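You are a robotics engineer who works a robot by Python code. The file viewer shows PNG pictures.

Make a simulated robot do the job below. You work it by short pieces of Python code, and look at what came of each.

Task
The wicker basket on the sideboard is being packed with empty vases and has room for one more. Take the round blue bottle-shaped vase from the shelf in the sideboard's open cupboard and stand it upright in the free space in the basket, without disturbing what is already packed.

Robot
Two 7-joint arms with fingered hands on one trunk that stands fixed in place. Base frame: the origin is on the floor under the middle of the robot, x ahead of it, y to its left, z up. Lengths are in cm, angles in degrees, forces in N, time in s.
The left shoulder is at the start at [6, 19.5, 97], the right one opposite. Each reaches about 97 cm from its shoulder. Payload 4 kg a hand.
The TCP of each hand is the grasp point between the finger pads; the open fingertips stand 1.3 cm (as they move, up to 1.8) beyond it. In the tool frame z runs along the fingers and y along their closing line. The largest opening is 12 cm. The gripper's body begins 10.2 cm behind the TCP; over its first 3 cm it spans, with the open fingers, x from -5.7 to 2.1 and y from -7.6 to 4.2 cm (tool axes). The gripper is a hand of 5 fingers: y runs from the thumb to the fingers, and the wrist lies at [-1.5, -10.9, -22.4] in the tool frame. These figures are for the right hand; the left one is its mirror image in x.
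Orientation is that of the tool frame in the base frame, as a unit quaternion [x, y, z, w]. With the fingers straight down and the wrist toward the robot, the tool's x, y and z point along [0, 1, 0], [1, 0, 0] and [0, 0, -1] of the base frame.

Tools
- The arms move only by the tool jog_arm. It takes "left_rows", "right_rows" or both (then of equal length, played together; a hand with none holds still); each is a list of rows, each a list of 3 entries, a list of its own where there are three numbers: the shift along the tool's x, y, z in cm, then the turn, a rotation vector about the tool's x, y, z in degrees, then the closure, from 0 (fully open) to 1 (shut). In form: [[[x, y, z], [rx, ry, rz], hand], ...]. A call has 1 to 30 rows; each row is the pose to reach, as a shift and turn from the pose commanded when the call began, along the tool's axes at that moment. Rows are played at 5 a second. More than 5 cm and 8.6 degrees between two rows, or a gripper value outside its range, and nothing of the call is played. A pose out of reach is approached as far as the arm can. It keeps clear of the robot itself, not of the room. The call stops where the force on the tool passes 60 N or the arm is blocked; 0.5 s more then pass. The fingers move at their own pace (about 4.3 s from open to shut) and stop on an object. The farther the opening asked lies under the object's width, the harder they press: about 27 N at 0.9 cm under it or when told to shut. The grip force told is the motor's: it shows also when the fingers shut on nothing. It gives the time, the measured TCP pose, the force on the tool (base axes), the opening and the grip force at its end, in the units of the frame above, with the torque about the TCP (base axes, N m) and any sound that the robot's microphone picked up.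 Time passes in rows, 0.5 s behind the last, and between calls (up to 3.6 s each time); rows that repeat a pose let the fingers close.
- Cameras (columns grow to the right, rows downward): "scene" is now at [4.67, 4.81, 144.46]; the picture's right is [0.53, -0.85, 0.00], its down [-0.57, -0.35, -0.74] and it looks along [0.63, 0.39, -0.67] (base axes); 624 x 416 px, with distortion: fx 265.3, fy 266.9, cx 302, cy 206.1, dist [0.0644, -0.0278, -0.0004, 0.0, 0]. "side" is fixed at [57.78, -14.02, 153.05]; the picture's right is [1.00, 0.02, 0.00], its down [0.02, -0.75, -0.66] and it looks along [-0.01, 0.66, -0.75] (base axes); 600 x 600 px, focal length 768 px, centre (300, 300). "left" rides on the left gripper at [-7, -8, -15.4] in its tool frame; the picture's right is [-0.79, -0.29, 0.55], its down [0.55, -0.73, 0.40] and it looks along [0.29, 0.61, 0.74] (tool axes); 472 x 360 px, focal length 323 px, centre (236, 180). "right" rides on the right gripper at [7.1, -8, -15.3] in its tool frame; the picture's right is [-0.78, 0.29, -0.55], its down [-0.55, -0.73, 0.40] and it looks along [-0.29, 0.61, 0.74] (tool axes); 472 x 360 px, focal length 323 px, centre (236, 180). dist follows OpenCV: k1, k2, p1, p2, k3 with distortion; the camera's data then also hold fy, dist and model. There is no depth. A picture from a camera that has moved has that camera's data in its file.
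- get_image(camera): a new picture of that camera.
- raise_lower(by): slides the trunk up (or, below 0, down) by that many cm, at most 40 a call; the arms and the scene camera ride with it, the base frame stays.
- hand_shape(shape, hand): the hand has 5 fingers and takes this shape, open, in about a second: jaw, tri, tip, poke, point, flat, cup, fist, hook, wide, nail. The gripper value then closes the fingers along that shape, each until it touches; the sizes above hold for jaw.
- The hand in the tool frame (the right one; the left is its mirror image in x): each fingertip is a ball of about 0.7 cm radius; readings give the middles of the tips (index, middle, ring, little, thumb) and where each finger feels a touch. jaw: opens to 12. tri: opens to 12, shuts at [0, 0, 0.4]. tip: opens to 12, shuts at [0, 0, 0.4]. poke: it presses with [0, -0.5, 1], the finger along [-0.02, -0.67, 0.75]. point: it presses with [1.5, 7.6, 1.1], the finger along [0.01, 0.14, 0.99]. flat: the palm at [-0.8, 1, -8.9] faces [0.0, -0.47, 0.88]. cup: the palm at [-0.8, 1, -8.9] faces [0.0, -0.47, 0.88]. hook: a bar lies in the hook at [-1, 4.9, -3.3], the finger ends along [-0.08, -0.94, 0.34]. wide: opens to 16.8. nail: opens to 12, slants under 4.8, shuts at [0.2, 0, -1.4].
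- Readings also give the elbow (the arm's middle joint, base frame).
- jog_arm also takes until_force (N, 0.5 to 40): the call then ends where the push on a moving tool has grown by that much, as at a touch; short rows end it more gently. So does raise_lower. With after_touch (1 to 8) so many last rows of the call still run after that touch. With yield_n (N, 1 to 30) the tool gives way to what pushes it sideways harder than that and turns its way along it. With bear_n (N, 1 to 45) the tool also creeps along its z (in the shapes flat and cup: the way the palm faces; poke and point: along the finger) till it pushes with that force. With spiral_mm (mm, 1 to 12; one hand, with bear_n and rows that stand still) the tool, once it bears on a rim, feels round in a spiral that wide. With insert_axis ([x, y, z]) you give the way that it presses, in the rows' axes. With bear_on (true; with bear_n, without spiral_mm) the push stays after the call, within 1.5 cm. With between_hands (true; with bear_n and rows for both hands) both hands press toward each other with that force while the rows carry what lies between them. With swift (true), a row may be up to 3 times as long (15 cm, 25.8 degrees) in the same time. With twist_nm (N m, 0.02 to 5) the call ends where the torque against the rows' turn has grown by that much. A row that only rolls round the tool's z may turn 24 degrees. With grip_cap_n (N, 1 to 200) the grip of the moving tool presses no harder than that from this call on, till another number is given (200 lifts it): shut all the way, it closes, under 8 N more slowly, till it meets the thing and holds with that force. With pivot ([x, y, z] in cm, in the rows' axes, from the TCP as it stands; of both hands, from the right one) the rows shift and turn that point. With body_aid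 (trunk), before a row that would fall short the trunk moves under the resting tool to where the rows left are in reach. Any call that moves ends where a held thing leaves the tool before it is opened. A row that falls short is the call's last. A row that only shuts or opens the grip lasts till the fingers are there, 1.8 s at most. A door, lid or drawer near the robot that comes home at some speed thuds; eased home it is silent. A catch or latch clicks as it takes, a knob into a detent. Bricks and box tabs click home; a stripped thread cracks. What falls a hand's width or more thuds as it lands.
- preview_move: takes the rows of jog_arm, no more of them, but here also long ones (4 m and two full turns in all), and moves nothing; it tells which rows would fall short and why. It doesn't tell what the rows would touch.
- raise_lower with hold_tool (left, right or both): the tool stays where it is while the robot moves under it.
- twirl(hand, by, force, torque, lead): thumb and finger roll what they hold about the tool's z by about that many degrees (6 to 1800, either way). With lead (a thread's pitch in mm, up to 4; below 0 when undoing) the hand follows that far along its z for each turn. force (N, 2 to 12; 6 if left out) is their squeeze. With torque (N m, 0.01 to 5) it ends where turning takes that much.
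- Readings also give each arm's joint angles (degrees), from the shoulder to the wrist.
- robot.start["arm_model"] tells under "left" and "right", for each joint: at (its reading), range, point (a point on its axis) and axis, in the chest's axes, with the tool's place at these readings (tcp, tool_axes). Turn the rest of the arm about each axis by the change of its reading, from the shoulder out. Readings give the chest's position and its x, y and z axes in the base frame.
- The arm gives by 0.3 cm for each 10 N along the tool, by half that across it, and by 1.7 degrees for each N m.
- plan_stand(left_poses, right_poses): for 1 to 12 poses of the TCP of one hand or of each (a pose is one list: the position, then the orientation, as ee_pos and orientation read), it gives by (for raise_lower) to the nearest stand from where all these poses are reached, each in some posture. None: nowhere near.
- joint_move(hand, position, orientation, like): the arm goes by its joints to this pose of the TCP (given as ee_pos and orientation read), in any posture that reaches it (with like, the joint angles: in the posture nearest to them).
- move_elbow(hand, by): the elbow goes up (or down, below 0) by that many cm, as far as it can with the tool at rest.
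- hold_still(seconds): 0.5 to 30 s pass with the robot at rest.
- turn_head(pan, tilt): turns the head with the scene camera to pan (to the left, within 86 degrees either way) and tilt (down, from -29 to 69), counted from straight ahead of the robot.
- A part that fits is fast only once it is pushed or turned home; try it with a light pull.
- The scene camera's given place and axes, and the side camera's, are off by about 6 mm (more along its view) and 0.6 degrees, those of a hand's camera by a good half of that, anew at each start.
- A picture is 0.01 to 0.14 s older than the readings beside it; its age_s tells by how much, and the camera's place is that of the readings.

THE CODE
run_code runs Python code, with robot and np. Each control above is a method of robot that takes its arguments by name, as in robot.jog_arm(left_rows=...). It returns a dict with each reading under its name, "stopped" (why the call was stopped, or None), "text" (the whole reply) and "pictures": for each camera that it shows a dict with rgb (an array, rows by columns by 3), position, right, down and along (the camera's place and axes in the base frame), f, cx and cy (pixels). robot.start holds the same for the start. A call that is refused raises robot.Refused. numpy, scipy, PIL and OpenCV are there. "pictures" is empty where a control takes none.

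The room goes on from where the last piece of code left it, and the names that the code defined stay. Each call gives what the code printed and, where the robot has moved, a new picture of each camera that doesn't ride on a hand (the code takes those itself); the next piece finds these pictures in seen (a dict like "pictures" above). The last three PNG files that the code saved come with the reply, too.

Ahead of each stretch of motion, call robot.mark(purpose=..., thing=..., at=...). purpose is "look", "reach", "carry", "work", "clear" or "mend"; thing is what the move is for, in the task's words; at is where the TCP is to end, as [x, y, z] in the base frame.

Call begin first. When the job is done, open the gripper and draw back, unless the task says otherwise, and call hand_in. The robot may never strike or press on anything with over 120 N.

Request:
begin()

```text
The code runs in /workdir/runs/start0.
time: 0.0
left_ee_pos: [47.03, 50.14, 111.05]
left_orientation: [0.707, 0.707, 0.0, -0.001]
left_force: [0.0, -0.3, -0.4]
left_torque: [0.0, -0.03, 0.02]
left_finger_gap: 11.95
left_grasp_force: 0.0
left_shape: jaw
left_fingertips: [[-0.63, 6.74, 0.51], [1.23, 6.69, 0.53], [2.77, 6.83, 0.03], [4.32, 6.92, -1.72], [-0.01, -6.73, 0.24]]
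left_joint angles: [20.8, -6.1, 0.9, 86.8, -3.5, 58.0, -25.9]
left_elbow: [6.03, 31.69, 130.39]
right_ee_pos: [56.3, 2.41, 105.37]
right_orientation: [0.707, 0.707, -0.001, -0.001]
right_force: [0.7, -0.6, 0.3]
right_torque: [0.01, 0.01, -0.01]
right_finger_gap: 11.95
right_grasp_force: 0.0
right_shape: jaw
right_fingertips: [[0.64, 6.7, 0.42], [-1.14, 6.73, 0.49], [-2.83, 6.78, -0.07], [-4.29, 6.85, -1.81], [-0.11, -6.77, 0.22]]
right_joint angles: [-16.1, 20.8, 20.3, 85.3, 130.6, -60.3, -132.9]
right_elbow: [20.93, -24.86, 128.65]
trunk travel left (down, up): [-39.2, 19.8]
chest position: [0.11, 0.04, 96.98]
chest axes: [[1.0, 0.0, -0.0014], [0.0, 1.0, -0.0009], [0.0014, 0.0009, 1.0]]
head pan, tilt: [32.0, 41.8]
at 0 s; pictures: scene, side
```

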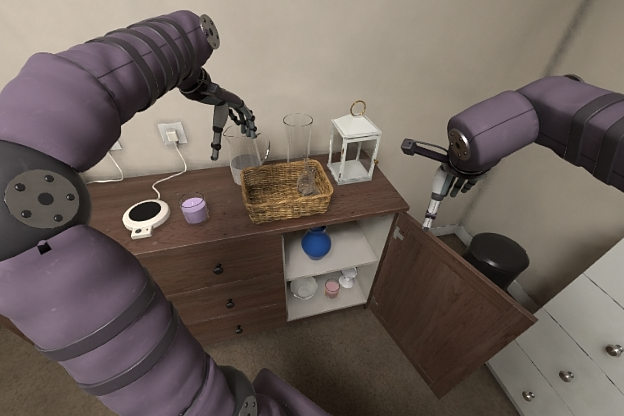

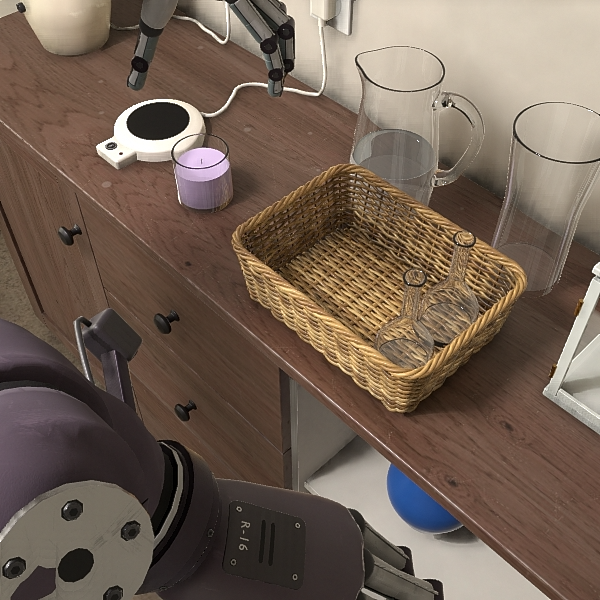

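```python
import json, cv2
from PIL import Image
print({k:v for k,v in robot.start.items() if k not in('pictures','text')})
P={}
for c in ['scene','side','left','right']:
    r=robot.get_image(camera=c)
    P[c]=r['pictures'][c]
    print(c,{k:v for k,v in P[c].items() if k!='rgb'})
def save(p,name,box=None,s=3):
    im=Image.fromarray(np.asarray(p['rgb']).astype(np.uint8))
    if box: im=im.crop(box)
    im=im.resize((int(im.width*s),int(im.height*s)),Image.LANCZOS); im.save(name)
save(P['scene'],'a.png',(200,80,480,350),4)
save(P['left'],'b.png',None,2)
save(P['right'],'c.png',None,2)
```

```text
{'stopped': None, 'time': 0.0, 'left_ee_pos': [47.03, 50.14, 111.05], 'left_orientation': [0.707, 0.707, 0.0, -0.001], 'left_force': [0.0, -0.3, -0.4], 'left_torque': [0.0, -0.03, 0.02], 'left_finger_gap': 11.95, 'left_grasp_force': 0.0, 'left_shape': 'jaw', 'left_fingertips': [[-0.63, 6.74, 0.51], [1.23, 6.69, 0.53], [2.77, 6.83, 0.03], [4.32, 6.92, -1.72], [-0.01, -6.73, 0.24]], 'left_joint angles': [20.8, -6.1, 0.9, 86.8, -3.5, 58.0, -25.9], 'left_elbow': [6.03, 31.69, 130.39], 'right_ee_pos': [56.3, 2.41, 105.37], 'right_orientation': [0.707, 0.707, -0.001, -0.001], 'right_force': [0.7, -0.6, 0.3], 'right_torque': [0.01, 0.01, -0.01], 'right_finger_gap': 11.95, 'right_grasp_force': 0.0, 'right_shape': 'jaw', 'right_fingertips': [[0.64, 6.7, 0.42], [-1.14, 6.73, 0.49], [-2.83, 6.78, -0.07], [-4.29, 6.85, -1.81], [-0.11, -6.77, 0.22]], 'right_joint angles': [-16.1, 20.8, 20.3, 85.3, 130.6, -60.3, -132.9], 'right_elbow': [20.93, -24.86, 128.65], 'trunk travel left (down, up)': [-39.2, 19.8], 'chest position': [0.11, 0.04, 96.98], 'chest axes': [[1.0, 0.0, -0.0014], [0.0, 1.0, -0.0009], [0.0014, 0.0009, 1.0]], 'head pan, tilt': [32.0, 41.8], 'arm_model': {'left': {'at': [20.76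, -6.06, 0.85, 86.8, -3.46, 57.98, -25.92], 'range': [[-129.0, 129.0], [-84.0, 118.0], [-147.0, 147.0], [2.0, 147.0], [-164.0, 164.0], [-115.0, 115.0], [-172.0, 172.0]], 'point': [[5.89, 13.69, -15.56], [5.87, 19.37, 0.05], [4.81, 22.6, 10.06], [5.87, 31.45, 33.36], [15.8, 36.72, 37.35], [35.86, 51.47, 36.55], [40.08, 51.48, 30.97]], 'axis': [[-0.0013, 0.342, 0.9397], [-0.354, 0.8787, -0.3203], [0.1, -0.305, -0.9471], [-0.3402, 0.884, -0.3206], [-0.928, -0.3707, -0.0375], [-0.3488, 0.8996, -0.2628], [-0.6032, -0.0008, 0.7976]], 'slides': [False, False, False, False, False, False, False], 'tcp': [46.76, 50.0, 14.2], 'tool_axes': [[-0.0001, 1.0, 0.001], [1.0, 0.0001, 0.0018], [0.0018, 0.001, -1.0]]}, 'right': {'at': [-16.15, 20.84, 20.34, 85.32, 130.57, -60.25, -132.86], 'range': [[-129.0, 129.0], [-84.0, 118.0], [-147.0, 147.0], [2.0, 147.0], [-164.0, 164.0], [-115.0, 115.0], [-172.0, 172.0]], 'point': [[5.89, -13.84, -15.59], [5.87, -19.55, 0.02], [9.46, -21.97, 9.66], [20.67, -25.12, 31.72], [30.44, -18.98, 34.74], [45.18, 0.74, 30.95], [49.4, 0.74, 25.36]], 'axis': [[0.0013, 0.3438, -0.9391], [-0.2785, 0.902, 0.3298], [0.3405, -0.2284, 0.9121], [-0.5734, 0.7184, 0.3939], [0.7705, 0.6362, -0.0388], [0.5845, -0.6809, 0.4414], [0.6032, 0.0007, -0.7976]], 'slides': [False, False, False, False, False, False, False], 'tcp': [56.08, 2.26, 8.6], 'tool_axes': [[0.0002, 1.0, 0.0011], [1.0, -0.0002, 0.0017], [0.0017, 0.0011, -1.0]]}}}
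scene {'position': array([  4.67,   4.81, 144.46]), 'right': array([ 5.305e-01, -8.477e-01,  1.000e-04]), 'down': array([-0.5663, -0.3545, -0.744 ]), 'along': array([ 0.6307,  0.3947, -0.6681]), 'f': 265.3, 'cx': 302.0, 'cy': 206.1, 'fy': 266.9, 'dist': array([ 0.0644, -0.0278, -0.0004,  0.    ,  0.    ]), 'model': 'radial', 'age_s': 0.068}
side {'position': array([ 57.78, -14.02, 153.05]), 'right': array([0.9998, 0.0217, 0.    ]), 'down': array([ 0.0163, -0.7531, -0.6577]), 'along': array([-0.0143,  0.6575, -0.7533]), 'f': 768.3, 'cx': 300.0, 'cy': 300.0, 'age_s': 0.066}
left {'position': array([ 39.12,  43.22, 126.33]), 'right': array([-0.2918, -0.7859, -0.5451]), 'down': array([-0.7362,  0.5484, -0.3966]), 'along': array([ 0.6107,  0.2855, -0.7385]), 'f': 323.3, 'cx': 236.0, 'cy': 180.0, 'age_s': 0.091}
right {'position': array([ 48.41,   9.61, 120.69]), 'right': array([ 0.2905, -0.7844,  0.5479]), 'down': array([-0.7356, -0.5493, -0.3964]), 'along': array([ 0.6119, -0.2879, -0.7366]), 'f': 323.3, 'cx': 236.0, 'cy': 180.0, 'age_s': 0.096}
at 0 s; pictures: a.png, b.png, c.png
```

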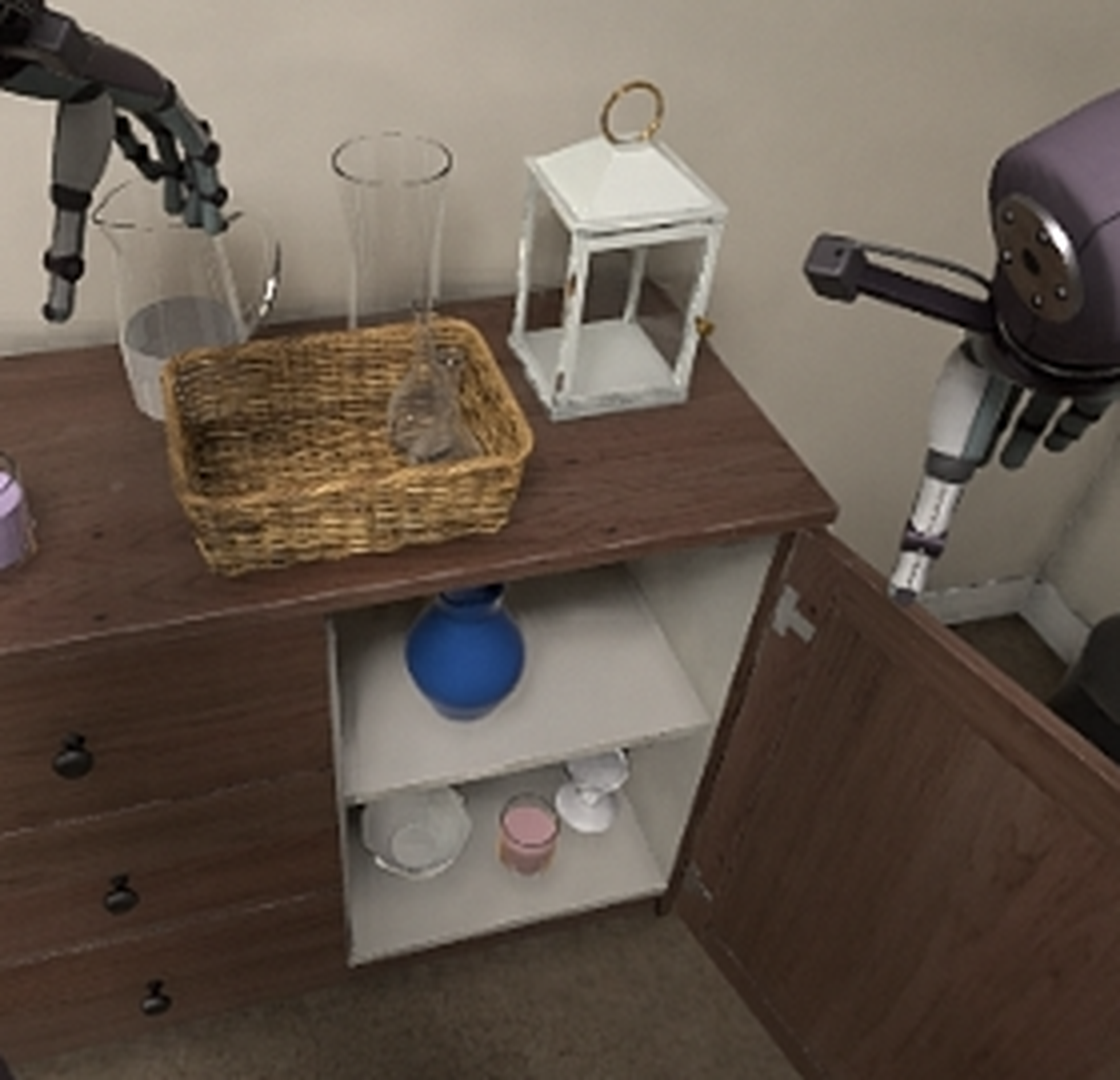

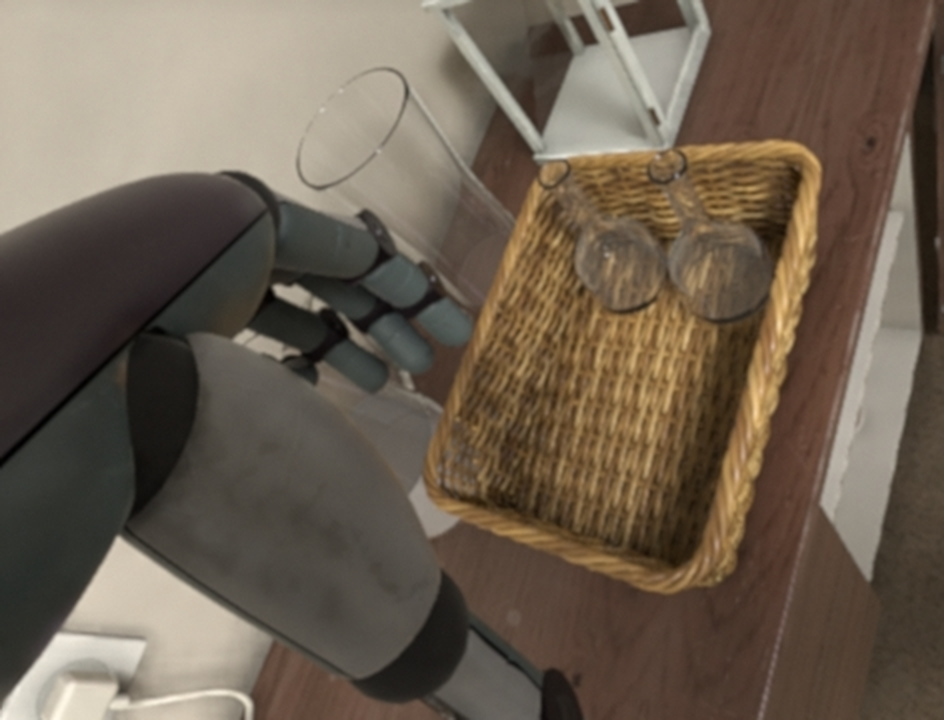

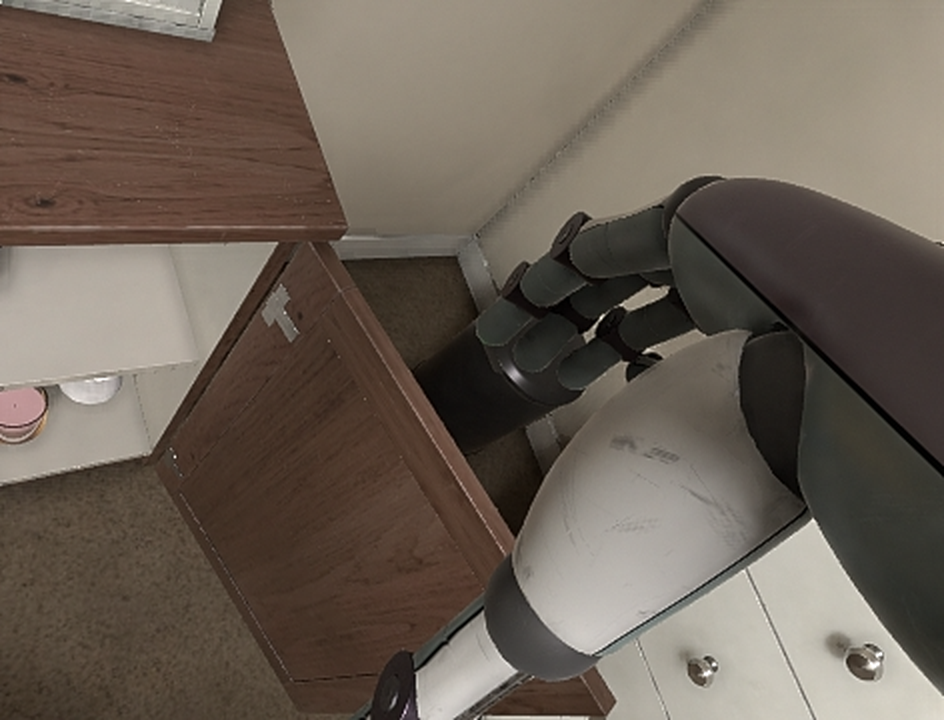

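```python
from PIL import ImageDraw
from scipy.spatial.transform import Rotation as R, Slerp
from scipy.optimize import least_squares
np.set_printoptions(precision=2,suppress=True,linewidth=160)
def KD(p):
    K=np.array([[p['f'],0,p['cx']],[0,p.get('fy',p['f']),p['cy']],[0,0,1.]]); D=np.array(p.get('dist',np.zeros(5)),float); return K,D
def ray(p,u,v):
    K,D=KD(p); x,y=cv2.undistortPoints(np.array([[[u,v]]],float),K,D)[0,0]
    d=x*np.array(p['right'])+y*np.array(p['down'])+np.array(p['along']); return np.array(p['position'],float),d/np.linalg.norm(d)
def proj(p,X):
    X=np.atleast_2d(X)-p['position']; C=np.c_[X@p['right'],X@p['down'],X@p['along']]
    K,D=KD(p); return cv2.projectPoints(C.astype(float),np.zeros(3),np.zeros(3),K,D)[0][:,0]
def tri(*obs):
    A=np.zeros((3,3));b=np.zeros(3);rs=[ray(*o) for o in obs]
    for o,d in rs:
        M=np.eye(3)-np.outer(d,d);A+=M;b+=M@o
    X=np.linalg.solve(A,b); return X,np.array([np.linalg.norm(np.cross(X-o,d)) for o,d in rs])
def onz(p,u,v,z):
    o,d=ray(p,u,v); return o+d*(z-o[2])/d[2]
def zoom(p,name,box,s=5,step=20,pts=None,lines=None):
    im=Image.fromarray(np.asarray(p['rgb']).astype(np.uint8)).crop(box)
    im=im.resize((int(im.width*s),int(im.height*s)),Image.BICUBIC); d=ImageDraw.Draw(im,'RGBA')
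    f=lambda u,v:((u+.5-box[0])*s,(v+.5-box[1])*s)
    for u in range((box[0]//step+1)*step,box[2],step):
        x=f(u,0)[0]; d.line([(x,0),(x,im.height)],fill=(0,255,255,50)); d.text((x+2,2),str(u),fill=(255,255,0,255))
    for v in range((box[1]//step+1)*step,box[3],step):
        y=f(0,v)[1]; d.line([(0,y),(im.width,y)],fill=(0,255,255,50)); d.text((2,y+2),str(v),fill=(255,255,0,255))
    if pts is not None:
        for u,v in proj(p,pts):
            x,y=f(u,v); d.ellipse([x-2,y-2,x+2,y+2],fill=(255,0,0,255))
    if lines is not None:
        for L in lines:
            d.line([f(u,v) for u,v in proj(p,np.array(L))],fill=(0,255,0,200))
    im.save(name)
zoom(P['scene'],'a.png',(220,130,440,330),5)
zoom(P['side'],'b.png',(210,140,560,440),3)
zoom(P['side'],'c.png',(250,340,600,600),3)
```

```text
at 0 s; pictures: a.png, b.png, c.png
```

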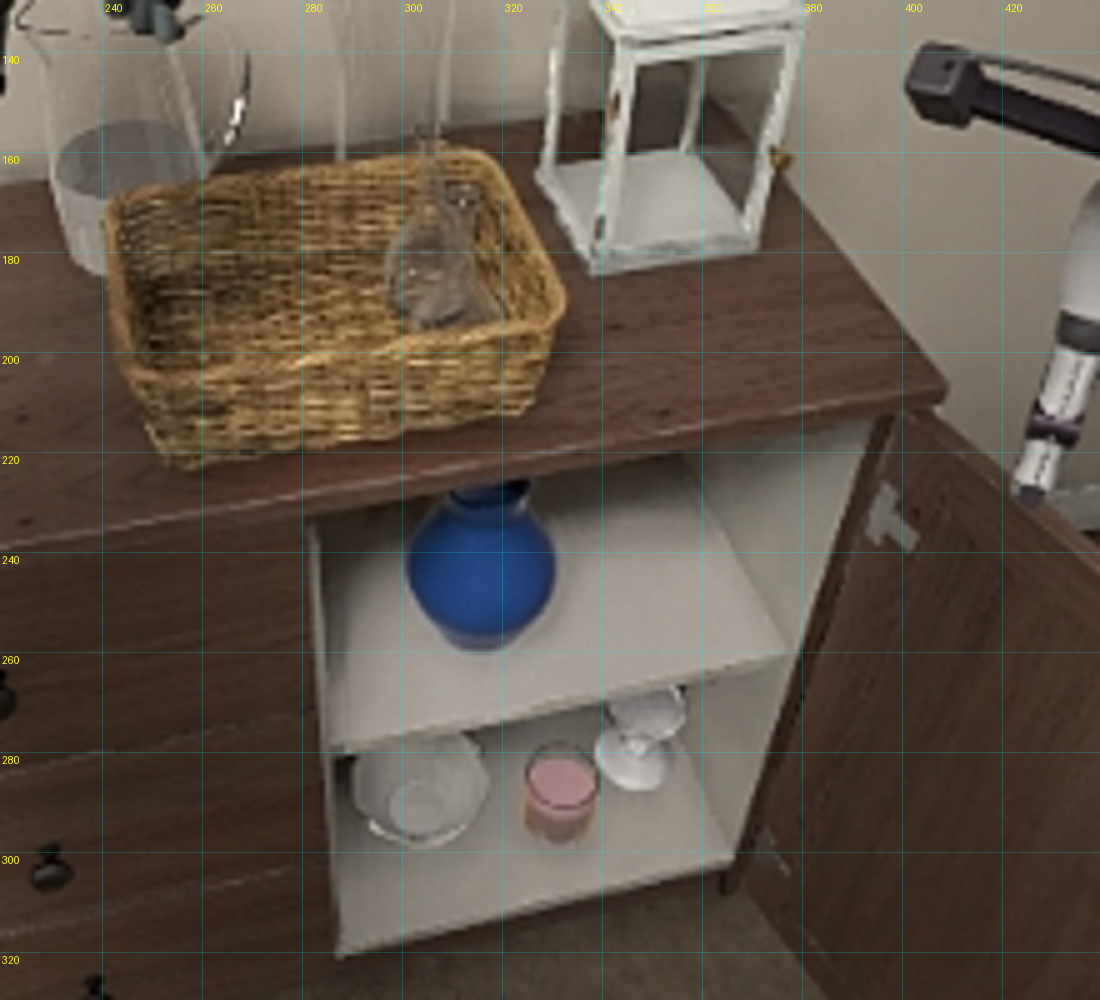

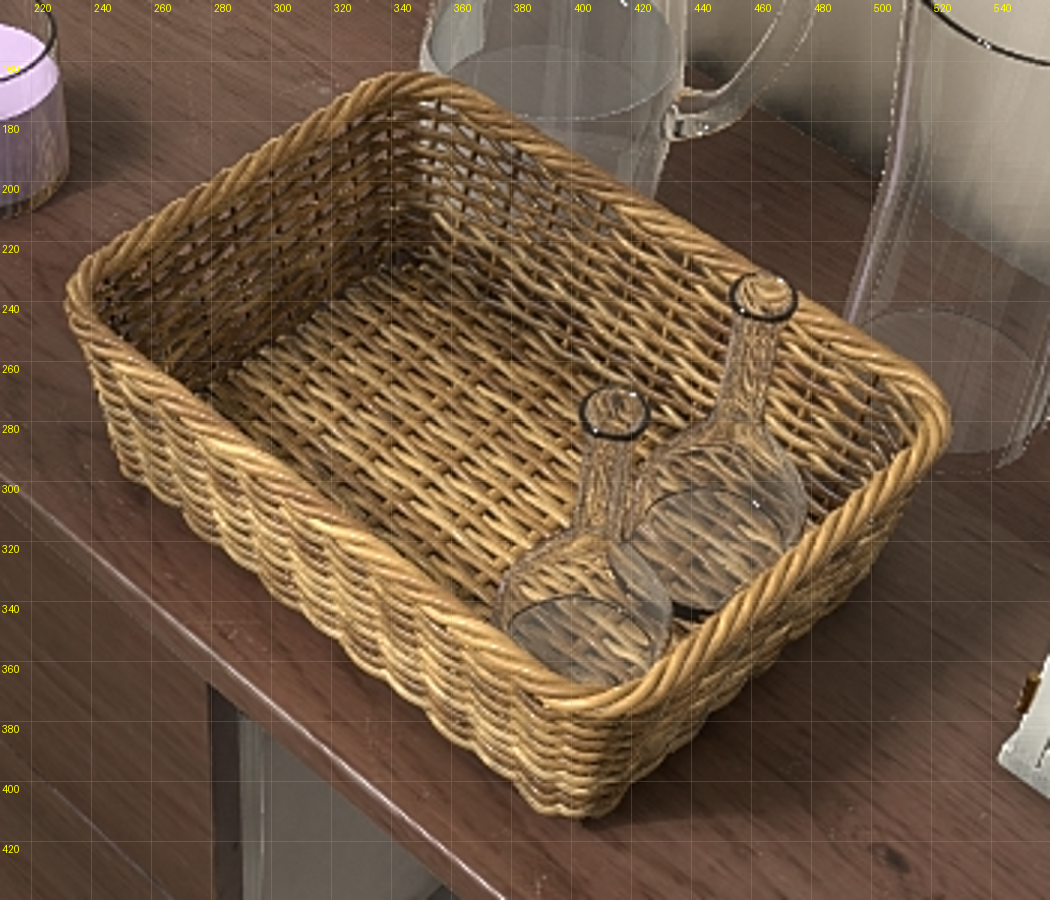

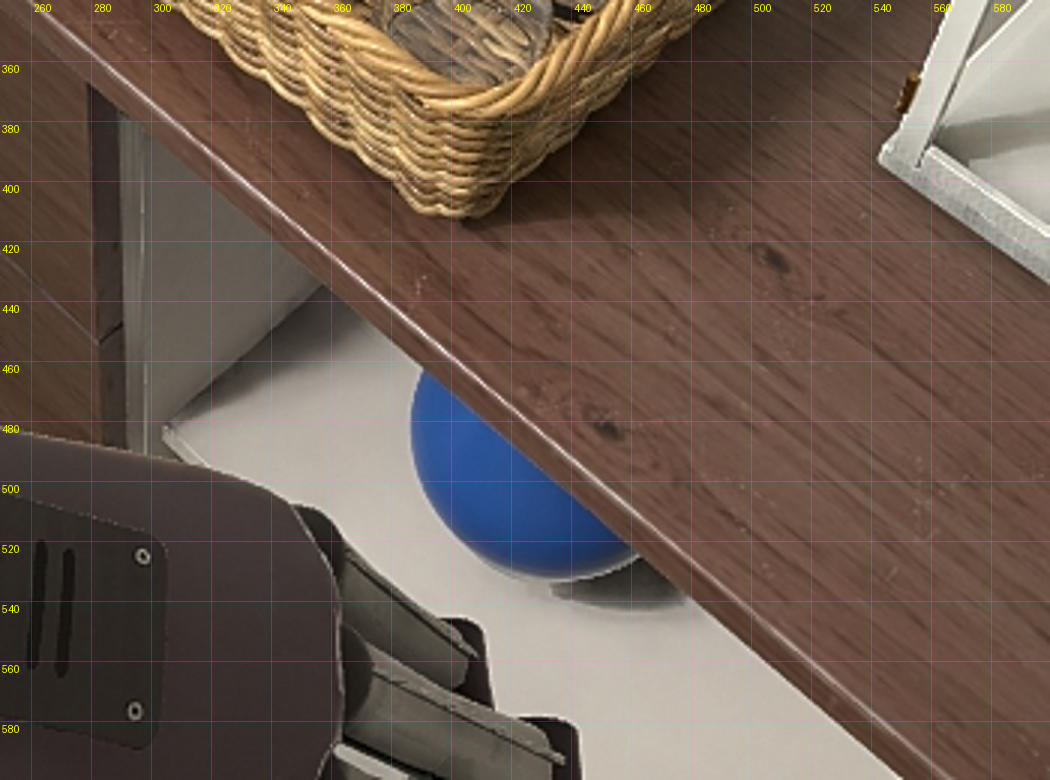

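```python
S,D_,L_,R_=P['scene'],P['side'],P['left'],P['right']
def T(n,*o): X,e=tri(*o); print(n,X,e); return X
knot=T('knot1',(D_,452,482.5),(L_,435.5,71),(R_,21.5,101))
T('knot2',(D_,507,425.5),(R_,6,39),(S,342,195))
c=T('top corner',(S,408.5,206.5),(R_,173,112))
sl=T('shelf L',(S,286,279.5),(D_,304,482.5))
sr=T('shelf R',(S,377,260),(R_,97,180),(L_,451,106))
T('bottom R',(S,366,301.5),(R_,74,228))
T('lantern corner',(S,338.5,184),(D_,543,392),(L_,334,77))
T('lantern corner2',(S,371,179.5),(R_,105.5,20))
T('glass1 top',(D_,414,277),(L_,333.5,83),(S,311.5,169.5))
T('glass2 top',(D_,464,238.5),(L_,277,86.5),(S,305.5,156.5))
T('rim FL',(D_,236,239),(L_,345,290),(S,247,205))
T('rim BL',(D_,346,167),(L_,218,243),(S,242,170))
T('rim FR',(D_,408,373),(L_,403,77),(S,331,192))
T('rim BR',(D_,522,277),(L_,274,85),(S,316,160.5))
T('vase',(S,315.7,243),(D_,435,483))
T('door top corner',(S,537,320),(R_,307,352))
T('door bottom corner',(S,439,398),(R_,148,355))
T('door hinge top',(S,402,212),(R_,156,121))
T('tallglass top',(D_,560,133),(L_,176,64),(S,298,120))
T('jug top',(D_,402,68),(S,241,131))
```

```text
knot1 [72.58 24.45 80.24] [0.24 0.2  0.05]
knot2 [80.4  33.01 78.46] [0.3  0.81 0.91]
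top corner [84.71  9.41 81.26] [0.9 0.9]
shelf L [57.25 45.72 40.7 ] [0.55 0.55]
shelf R [85.9  14.27 45.33] [1.01 0.87 0.16]
bottom R [84.82 13.22 10.87] [1.21 1.21]
lantern corner [83.83 36.29 80.6 ] [0.9  0.51 0.59]
lantern corner2 [101.29  28.79  74.3 ] [0.83 0.83]
glass1 top [67.71 39.43 95.93] [0.52 0.71 1.03]
glass2 top [73.46 45.15 95.86] [0.51 0.76 1.09]
rim FL [48.3  51.18 89.36] [0.5  0.7  0.93]
rim BL [61.69 64.65 89.52] [0.39 0.92 1.21]
rim FR [67.26 31.81 90.04] [0.5  0.55 0.86]
rim BR [81.13 45.43 89.86] [0.4  0.52 0.83]
vase [77.   42.14 47.96] [0.46 0.46]
door top corner [ 62.39 -27.71  78.97] [0.53 0.53]
door bottom corner [ 61.72 -27.12  10.1 ] [0.63 0.63]
door hinge top [83.21 10.74 78.98] [0.84 0.84]
tallglass top [ 84.2   55.25 102.2 ] [0.36 0.63 0.91]
jug top [ 68.59  70.53 100.31] [0.08 0.08]
at 0 s; pictures: none, as the robot has not moved
```

```python
zoom(R_,'a.png',(0,0,200,260),5)
zoom(L_,'b.png',(200,0,472,320),4)
zoom(S,'c.png',(280,140,420,310),8,10)
```

```text
at 0 s; pictures: a.png, b.png, c.png
```

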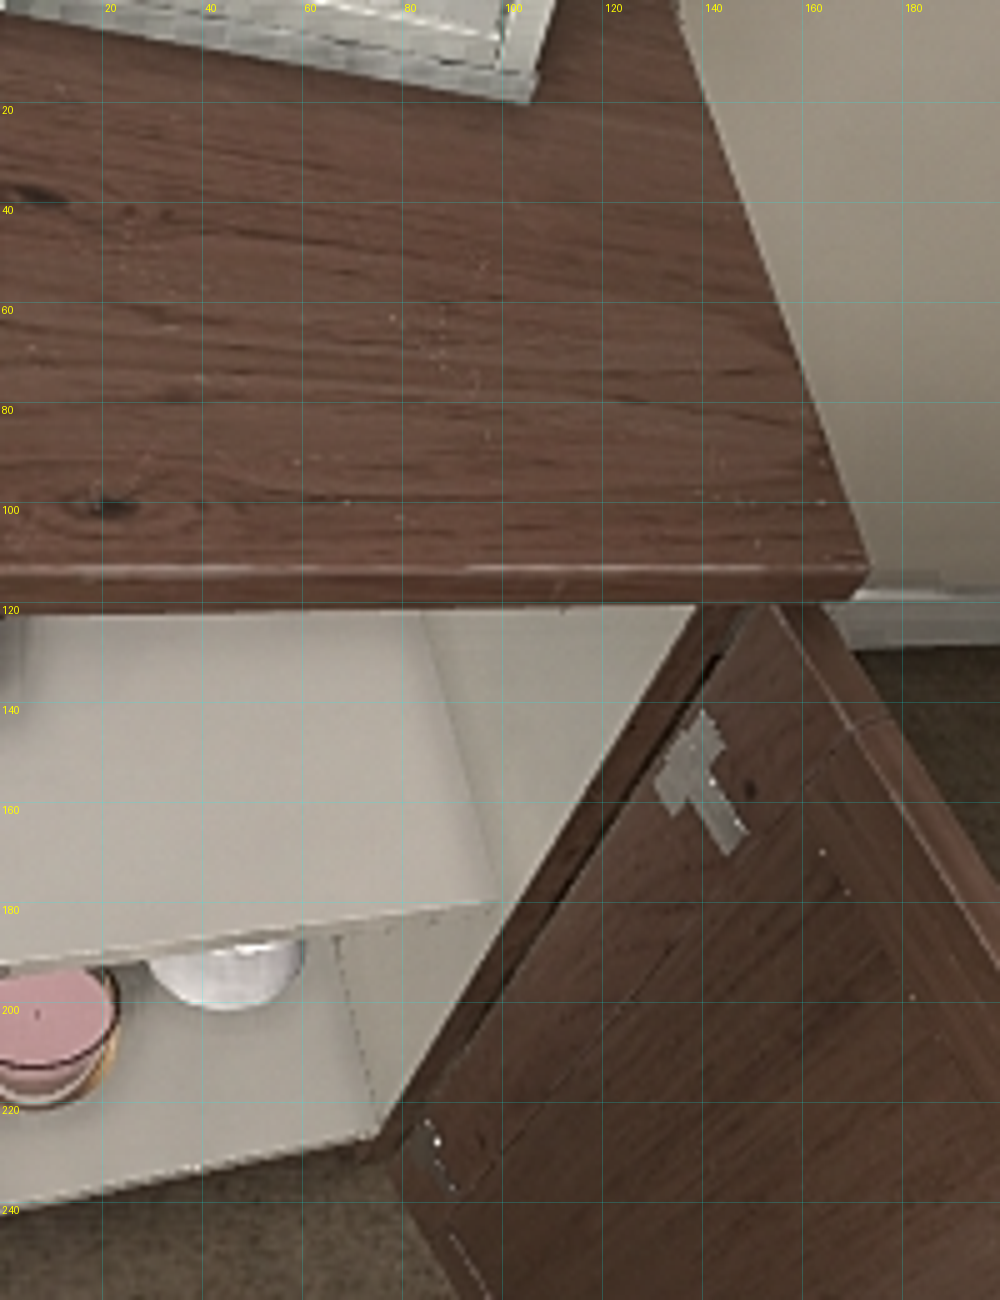

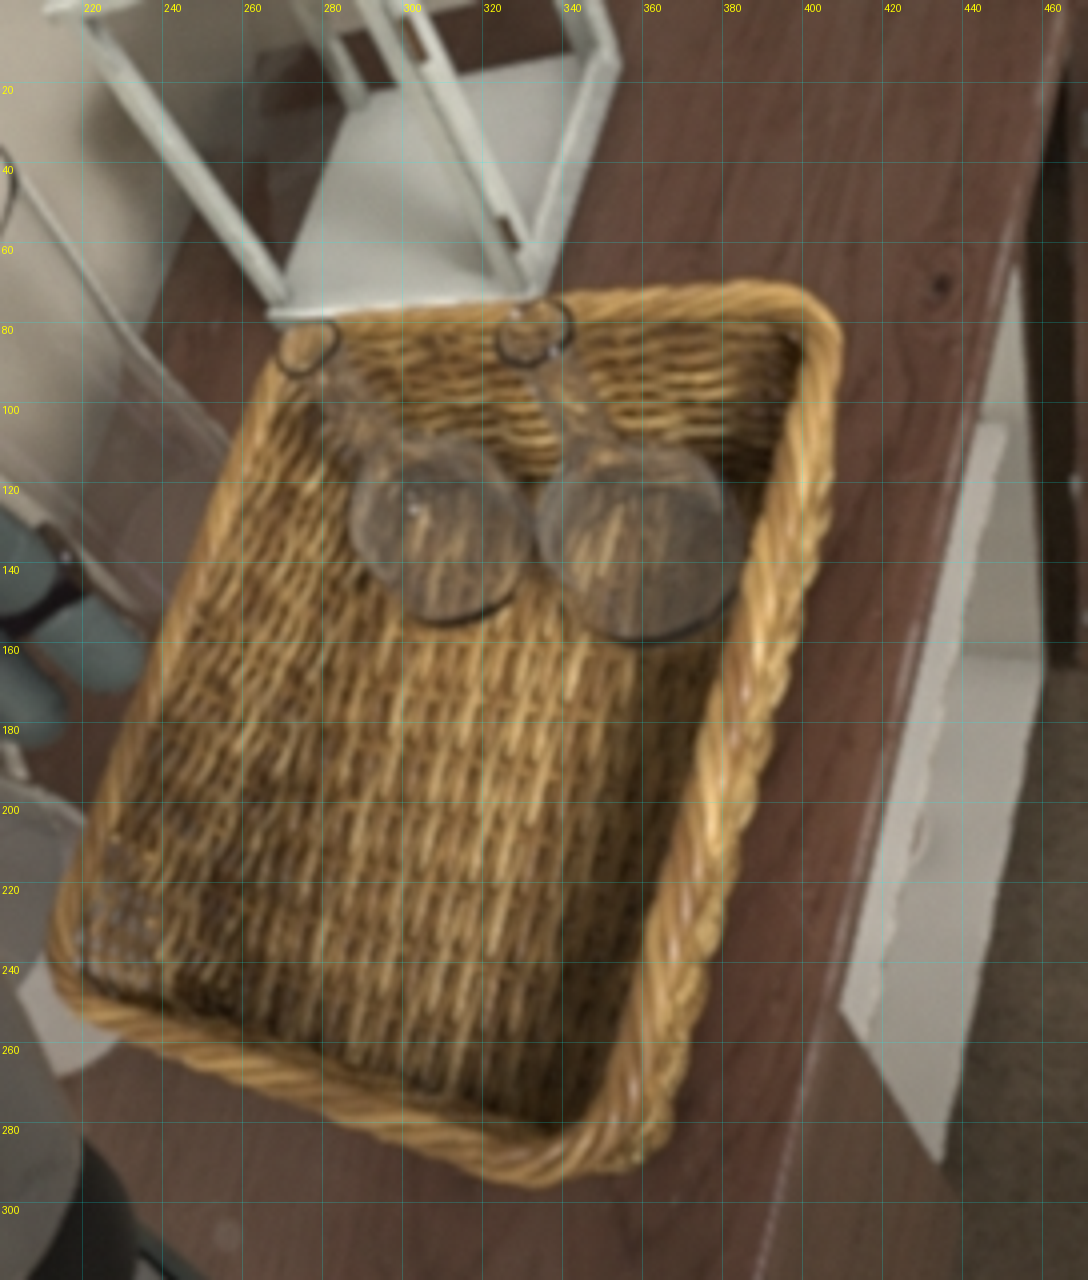

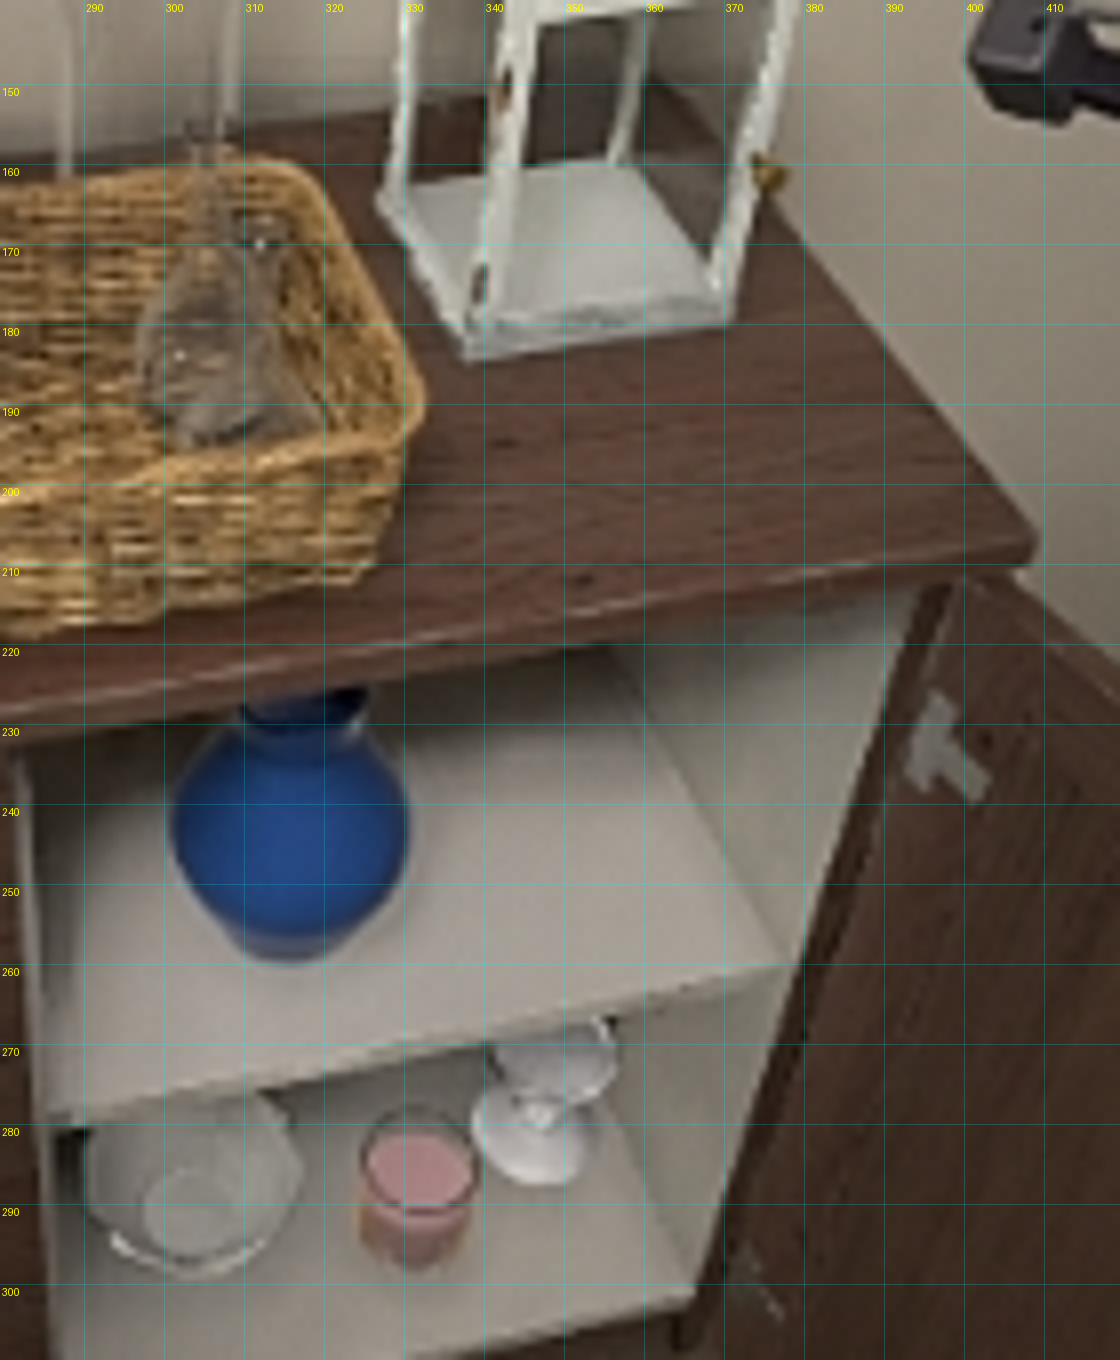

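```python
cams0={'S':S,'D':D_,'L':L_,'R':R_}
def adj(p,d):
    q=dict(p); Rm=R.from_rotvec(np.radians(d[3:])).as_matrix()
    q['position']=p['position']+d[:3]
    for k in('right','down','along'): q[k]=Rm@p[k]
    return q
obs={
'knot1':{'D':(452,482.5),'L':(435,71),'R':(21.5,101),'S':(352.3,212)},
'knot2':{'D':(507,425.5),'R':(7,38.7),'S':(343,194.8)},
'corner':{'S':(409,206.5),'R':(173.3,113)},
'shL':{'S':(285.7,279),'D':(304,482)},
'shR':{'S':(377.5,259.7),'R':(99,179.3),'L':(451,105.5)},
'boR':{'S':(366.3,301),'R':(75.5,226),'L':(460,165)},
'lan':{'S':(337.7,182.5),'D':(543,391)},
'lan2':{'S':(371,179.7),'R':(105.5,20.3),'L':(355,17)},
'g1':{'D':(414.3,277.2),'L':(333.2,82.5),'S':(311.5,169.5)},
'g2':{'D':(464.2,238.5),'L':(276.5,85.5),'S':(305.5,156.5)},
'wick':{'R':(7,202.3),'S':(331.8,285.6)},
'tall':{'D':(560,133),'L':(176,64),'S':(298,119.5)},
'candle':{'D':(201,152),'S':(192,199.5)},
'doorT':{'S':(537,320),'R':(307,352)},
'doorB':{'S':(439,398),'R':(148,355)},
}
edge={'D':[(0,121),(263,340),(377,439),(562,599)],'S':[(220,239),(280,228),(350,216)],'R':[(0,114),(150,113)],'L':[(388.5,319),(428.5,157),(465,10)]}
edge['D']=edge['D'][1:]
names=list(obs)
X0=[tri(*[(cams0[c],*uv) for c,uv in obs[n].items()])[0] for n in names]
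def unpack(x):
    C={c:adj(cams0[c],x[6*i:6*i+6]) for i,c in enumerate('SDLR')}
    X={n:x[24+3*i:27+3*i] for i,n in enumerate(names)}
    return C,X,x[-1]
def res(x):
    C,X,yaw=unpack(x); r=[]
    for i,c in enumerate('SDLR'):
        s=1 if c in'SD' else .55
        r+=list(x[6*i:6*i+3]/(.5*s))+list(x[6*i+3:6*i+6]/(.45*s))
    for n in names:
        for c,uv in obs[n].items(): r+=list((proj(C[c],X[n])[0]-uv)/(2 if n in('doorT','doorB','candle','tall') else .7))
    nv=np.array([np.cos(yaw),np.sin(yaw),0]); zt=X['knot1'][2]
    for n in('knot2','corner','lan2'): r.append((X[n][2]-zt)/.15)
    r.append((X['shL'][2]-X['shR'][2])/.1); r.append((X['shL']-X['shR'])@nv/.1)
    for c in edge:
        for uv in edge[c]: r.append((onz(C[c],*uv,zt-.1)-X['corner'])@nv/.25)
    r+=list((X['doorT']-X['doorB'])[:2]/1.5)
    return np.array(r)
sol=least_squares(res,np.r_[np.zeros(24),np.ravel(X0),.8],loss='soft_l1')
C,X,yaw=unpack(sol.x); print(sol.x[:24].reshape(4,6),np.degrees(yaw),sol.cost); print(res(sol.x))
nv=np.array([np.cos(yaw),np.sin(yaw),0]); lv=np.array([-nv[1],nv[0],0]); O=X['corner']*[1,1,0]
Bm=np.c_[nv,lv,[0,0,1]]
toS=lambda p:(np.asarray(p)-O)@Bm
toB=lambda s:np.asarray(s)@Bm.T+O
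for n in names: print(n,X[n],toS(X[n]))
print('robot',toS([0,0,0]),toS([6,19.5,97]),toS([6,-19.5,97]))
S2,D2,L2,R2=[C[c] for c in'SDLR']
def T(n,*o): X,e=tri(*o); print(n,X,toS(X),e); return X
T('rim FL',(D2,236,239),(L2,345,290),(S2,247,205))
T('rim BL',(D2,346,167),(L2,218,243),(S2,242,170))
T('rim FR',(D2,408,373),(L2,403,77),(S2,331,192))
T('rim BR',(D2,522,277),(L2,274,85),(S2,316,160.5))
T('vase',(S2,315.7,243),(D2,435,483))
```

```text
[[ 0.27 -0.37  0.23 -0.33  0.06 -0.72]
 [-0.16 -0.13 -0.25  0.07 -0.01 -0.02]
 [ 0.05  0.1  -0.04 -0.09 -0.07  0.07]
 [-0.07  0.03  0.05  0.08 -0.06  0.04]] 45.003544727784515 9.650790762120442
[ 0.54 -0.74  0.47 -0.74  0.14 -1.59 -0.32 -0.26 -0.51  0.17 -0.02 -0.03  0.17  0.38 -0.16 -0.37 -0.3   0.3  -0.27  0.11  0.17  0.31 -0.25  0.18 -0.3  -0.26
 -0.14 -0.15  0.38  0.06 -0.09 -0.07  0.08  1.19 -0.36 -0.49 -0.62 -0.05 -0.32 -0.73  0.1   0.27  0.29 -0.1   0.18 -0.37 -0.3   0.33  0.24  0.75 -0.09 -0.03
  0.08  0.14  0.04 -0.62  0.32  0.29  0.51  0.88  0.05 -0.23 -0.38  0.09 -0.33  0.12 -0.1  -0.95 -0.05  0.08  0.06  0.29  0.56 -1.38  0.04 -0.03  0.24  0.38
  0.46 -1.5  -0.17 -0.15  0.44  0.23  0.09 -0.1   0.24 -0.07 -0.53  0.08 -0.    0.03 -0.03 -0.06 -0.07 -0.1  -0.    0.11 -0.41  0.23  0.45 -0.17  0.29 -0.07
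 -0.34 -0.17 -0.34  0.82  0.02 -0.79 -0.13  0.71  0.48 -0.25  0.36  0.06 -0.39 -1.01  0.32 -0.22]
knot1 [72.58 24.51 80.25] [ 1.75 20.85 80.25]
knot2 [79.36 31.39 80.29] [11.41 20.91 80.29]
corner [86.08  8.53 80.24] [ 0.    0.   80.24]
shL [57.04 43.84 43.23] [ 4.44 45.5  43.23]
shR [87.6  13.33 43.25] [ 4.47  2.32 43.25]
boR [87.22 12.39  7.46] [3.53 1.92 7.46]
lan [83.83 35.52 81.25] [17.49 20.67 81.25]
lan2 [94.04 25.73 80.2 ] [17.79  6.54 80.2 ]
g1 [68.02 38.83 96.03] [ 8.65 34.2  96.03]
g2 [73.71 44.5  96.07] [16.68 34.18 96.07]
wick [80.92 30.85 15.53] [12.14 19.43 15.53]
tall [ 84.25  54.66 102.27] [ 31.33  33.91 102.27]
candle [42.55 68.55 88.18] [11.66 73.22 88.18]
doorT [ 63.22 -29.57  77.53] [-43.1  -10.77  77.53]
doorB [ 62.74 -29.23   5.83] [-43.21 -10.2    5.83]
robot [-66.9   54.84   0.  ] [-48.87  64.39  97.  ] [-76.45  36.81  97.  ]
rim FL [48.53 50.57 89.53] [ 3.18 56.28 89.53] [0.18 0.23 0.1 ]
rim BL [61.75 63.72 89.91] [21.82 56.23 89.91] [0.12 0.22 0.23]
rim FR [67.5  31.25 89.97] [ 2.93 29.2  89.97] [0.07 0.04 0.09]
rim BR [81.32 44.8  89.88] [22.28 29.01 89.88] [0.15 0.22 0.31]
vase [76.22 40.1  50.27] [15.35 29.29 50.27] [0.2 0.2]
at 0 s; pictures: none, as the robot has not moved
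```

```python
def circ(c,r,z,n=40):
    t=np.linspace(0,2*np.pi,n); return toB(np.c_[c[0]+r*np.cos(t),c[1]+r*np.sin(t),np.full(n,z)])
# average several frames
def avg(cam,n=6):
    ps=[robot.get_image(camera=cam)['pictures'][cam] for _ in range(n)]
    q=dict(ps[-1]); q['rgb']=np.mean([p['rgb'] for p in ps],0); return q
dS,dD,dL,dR=sol.x[:24].reshape(4,6)
S2=adj(avg('scene'),dS); D2=adj(avg('side'),dD)
vc=np.array([15.35,29.3]); zs=43.25
prof=[(0,3.9),(3,5.9),(7,6.8),(10,6.1),(13,3.9),(15,2.9),(17.5,3.3)]
ls=[circ(vc,r,zs+h) for h,r in prof]
g=dict(S2); g['rgb']=255*(S2['rgb']/255)**.6
zoom(g,'a.png',(290,215,342,267),18,10)
zoom(g,'b.png',(290,215,342,267),18,10,lines=ls)
zoom(D2,'c.png',(360,410,510,560),6,10,lines=ls)
for uv in [(310,226.8),(330,223.7)]:
    o,d=ray(S2,*uv); os_,ds=toS(o),d@Bm; print(os_+ds*(0-os_[0])/ds[0])
for p,uv in [(R2,(40,121.8)),(D2,(480,538))]:
    o,d=ray(p,*uv); os_,ds=toS(o),d@Bm; print(os_+ds*(0-os_[0])/ds[0])
```

```text
[ 0.   36.7  78.37]
[ 0.   29.49 78.16]
[ 0.   18.99 78.16]
[ 0.   15.41 78.2 ]
at 0 s; pictures: a.png, b.png, c.png
```

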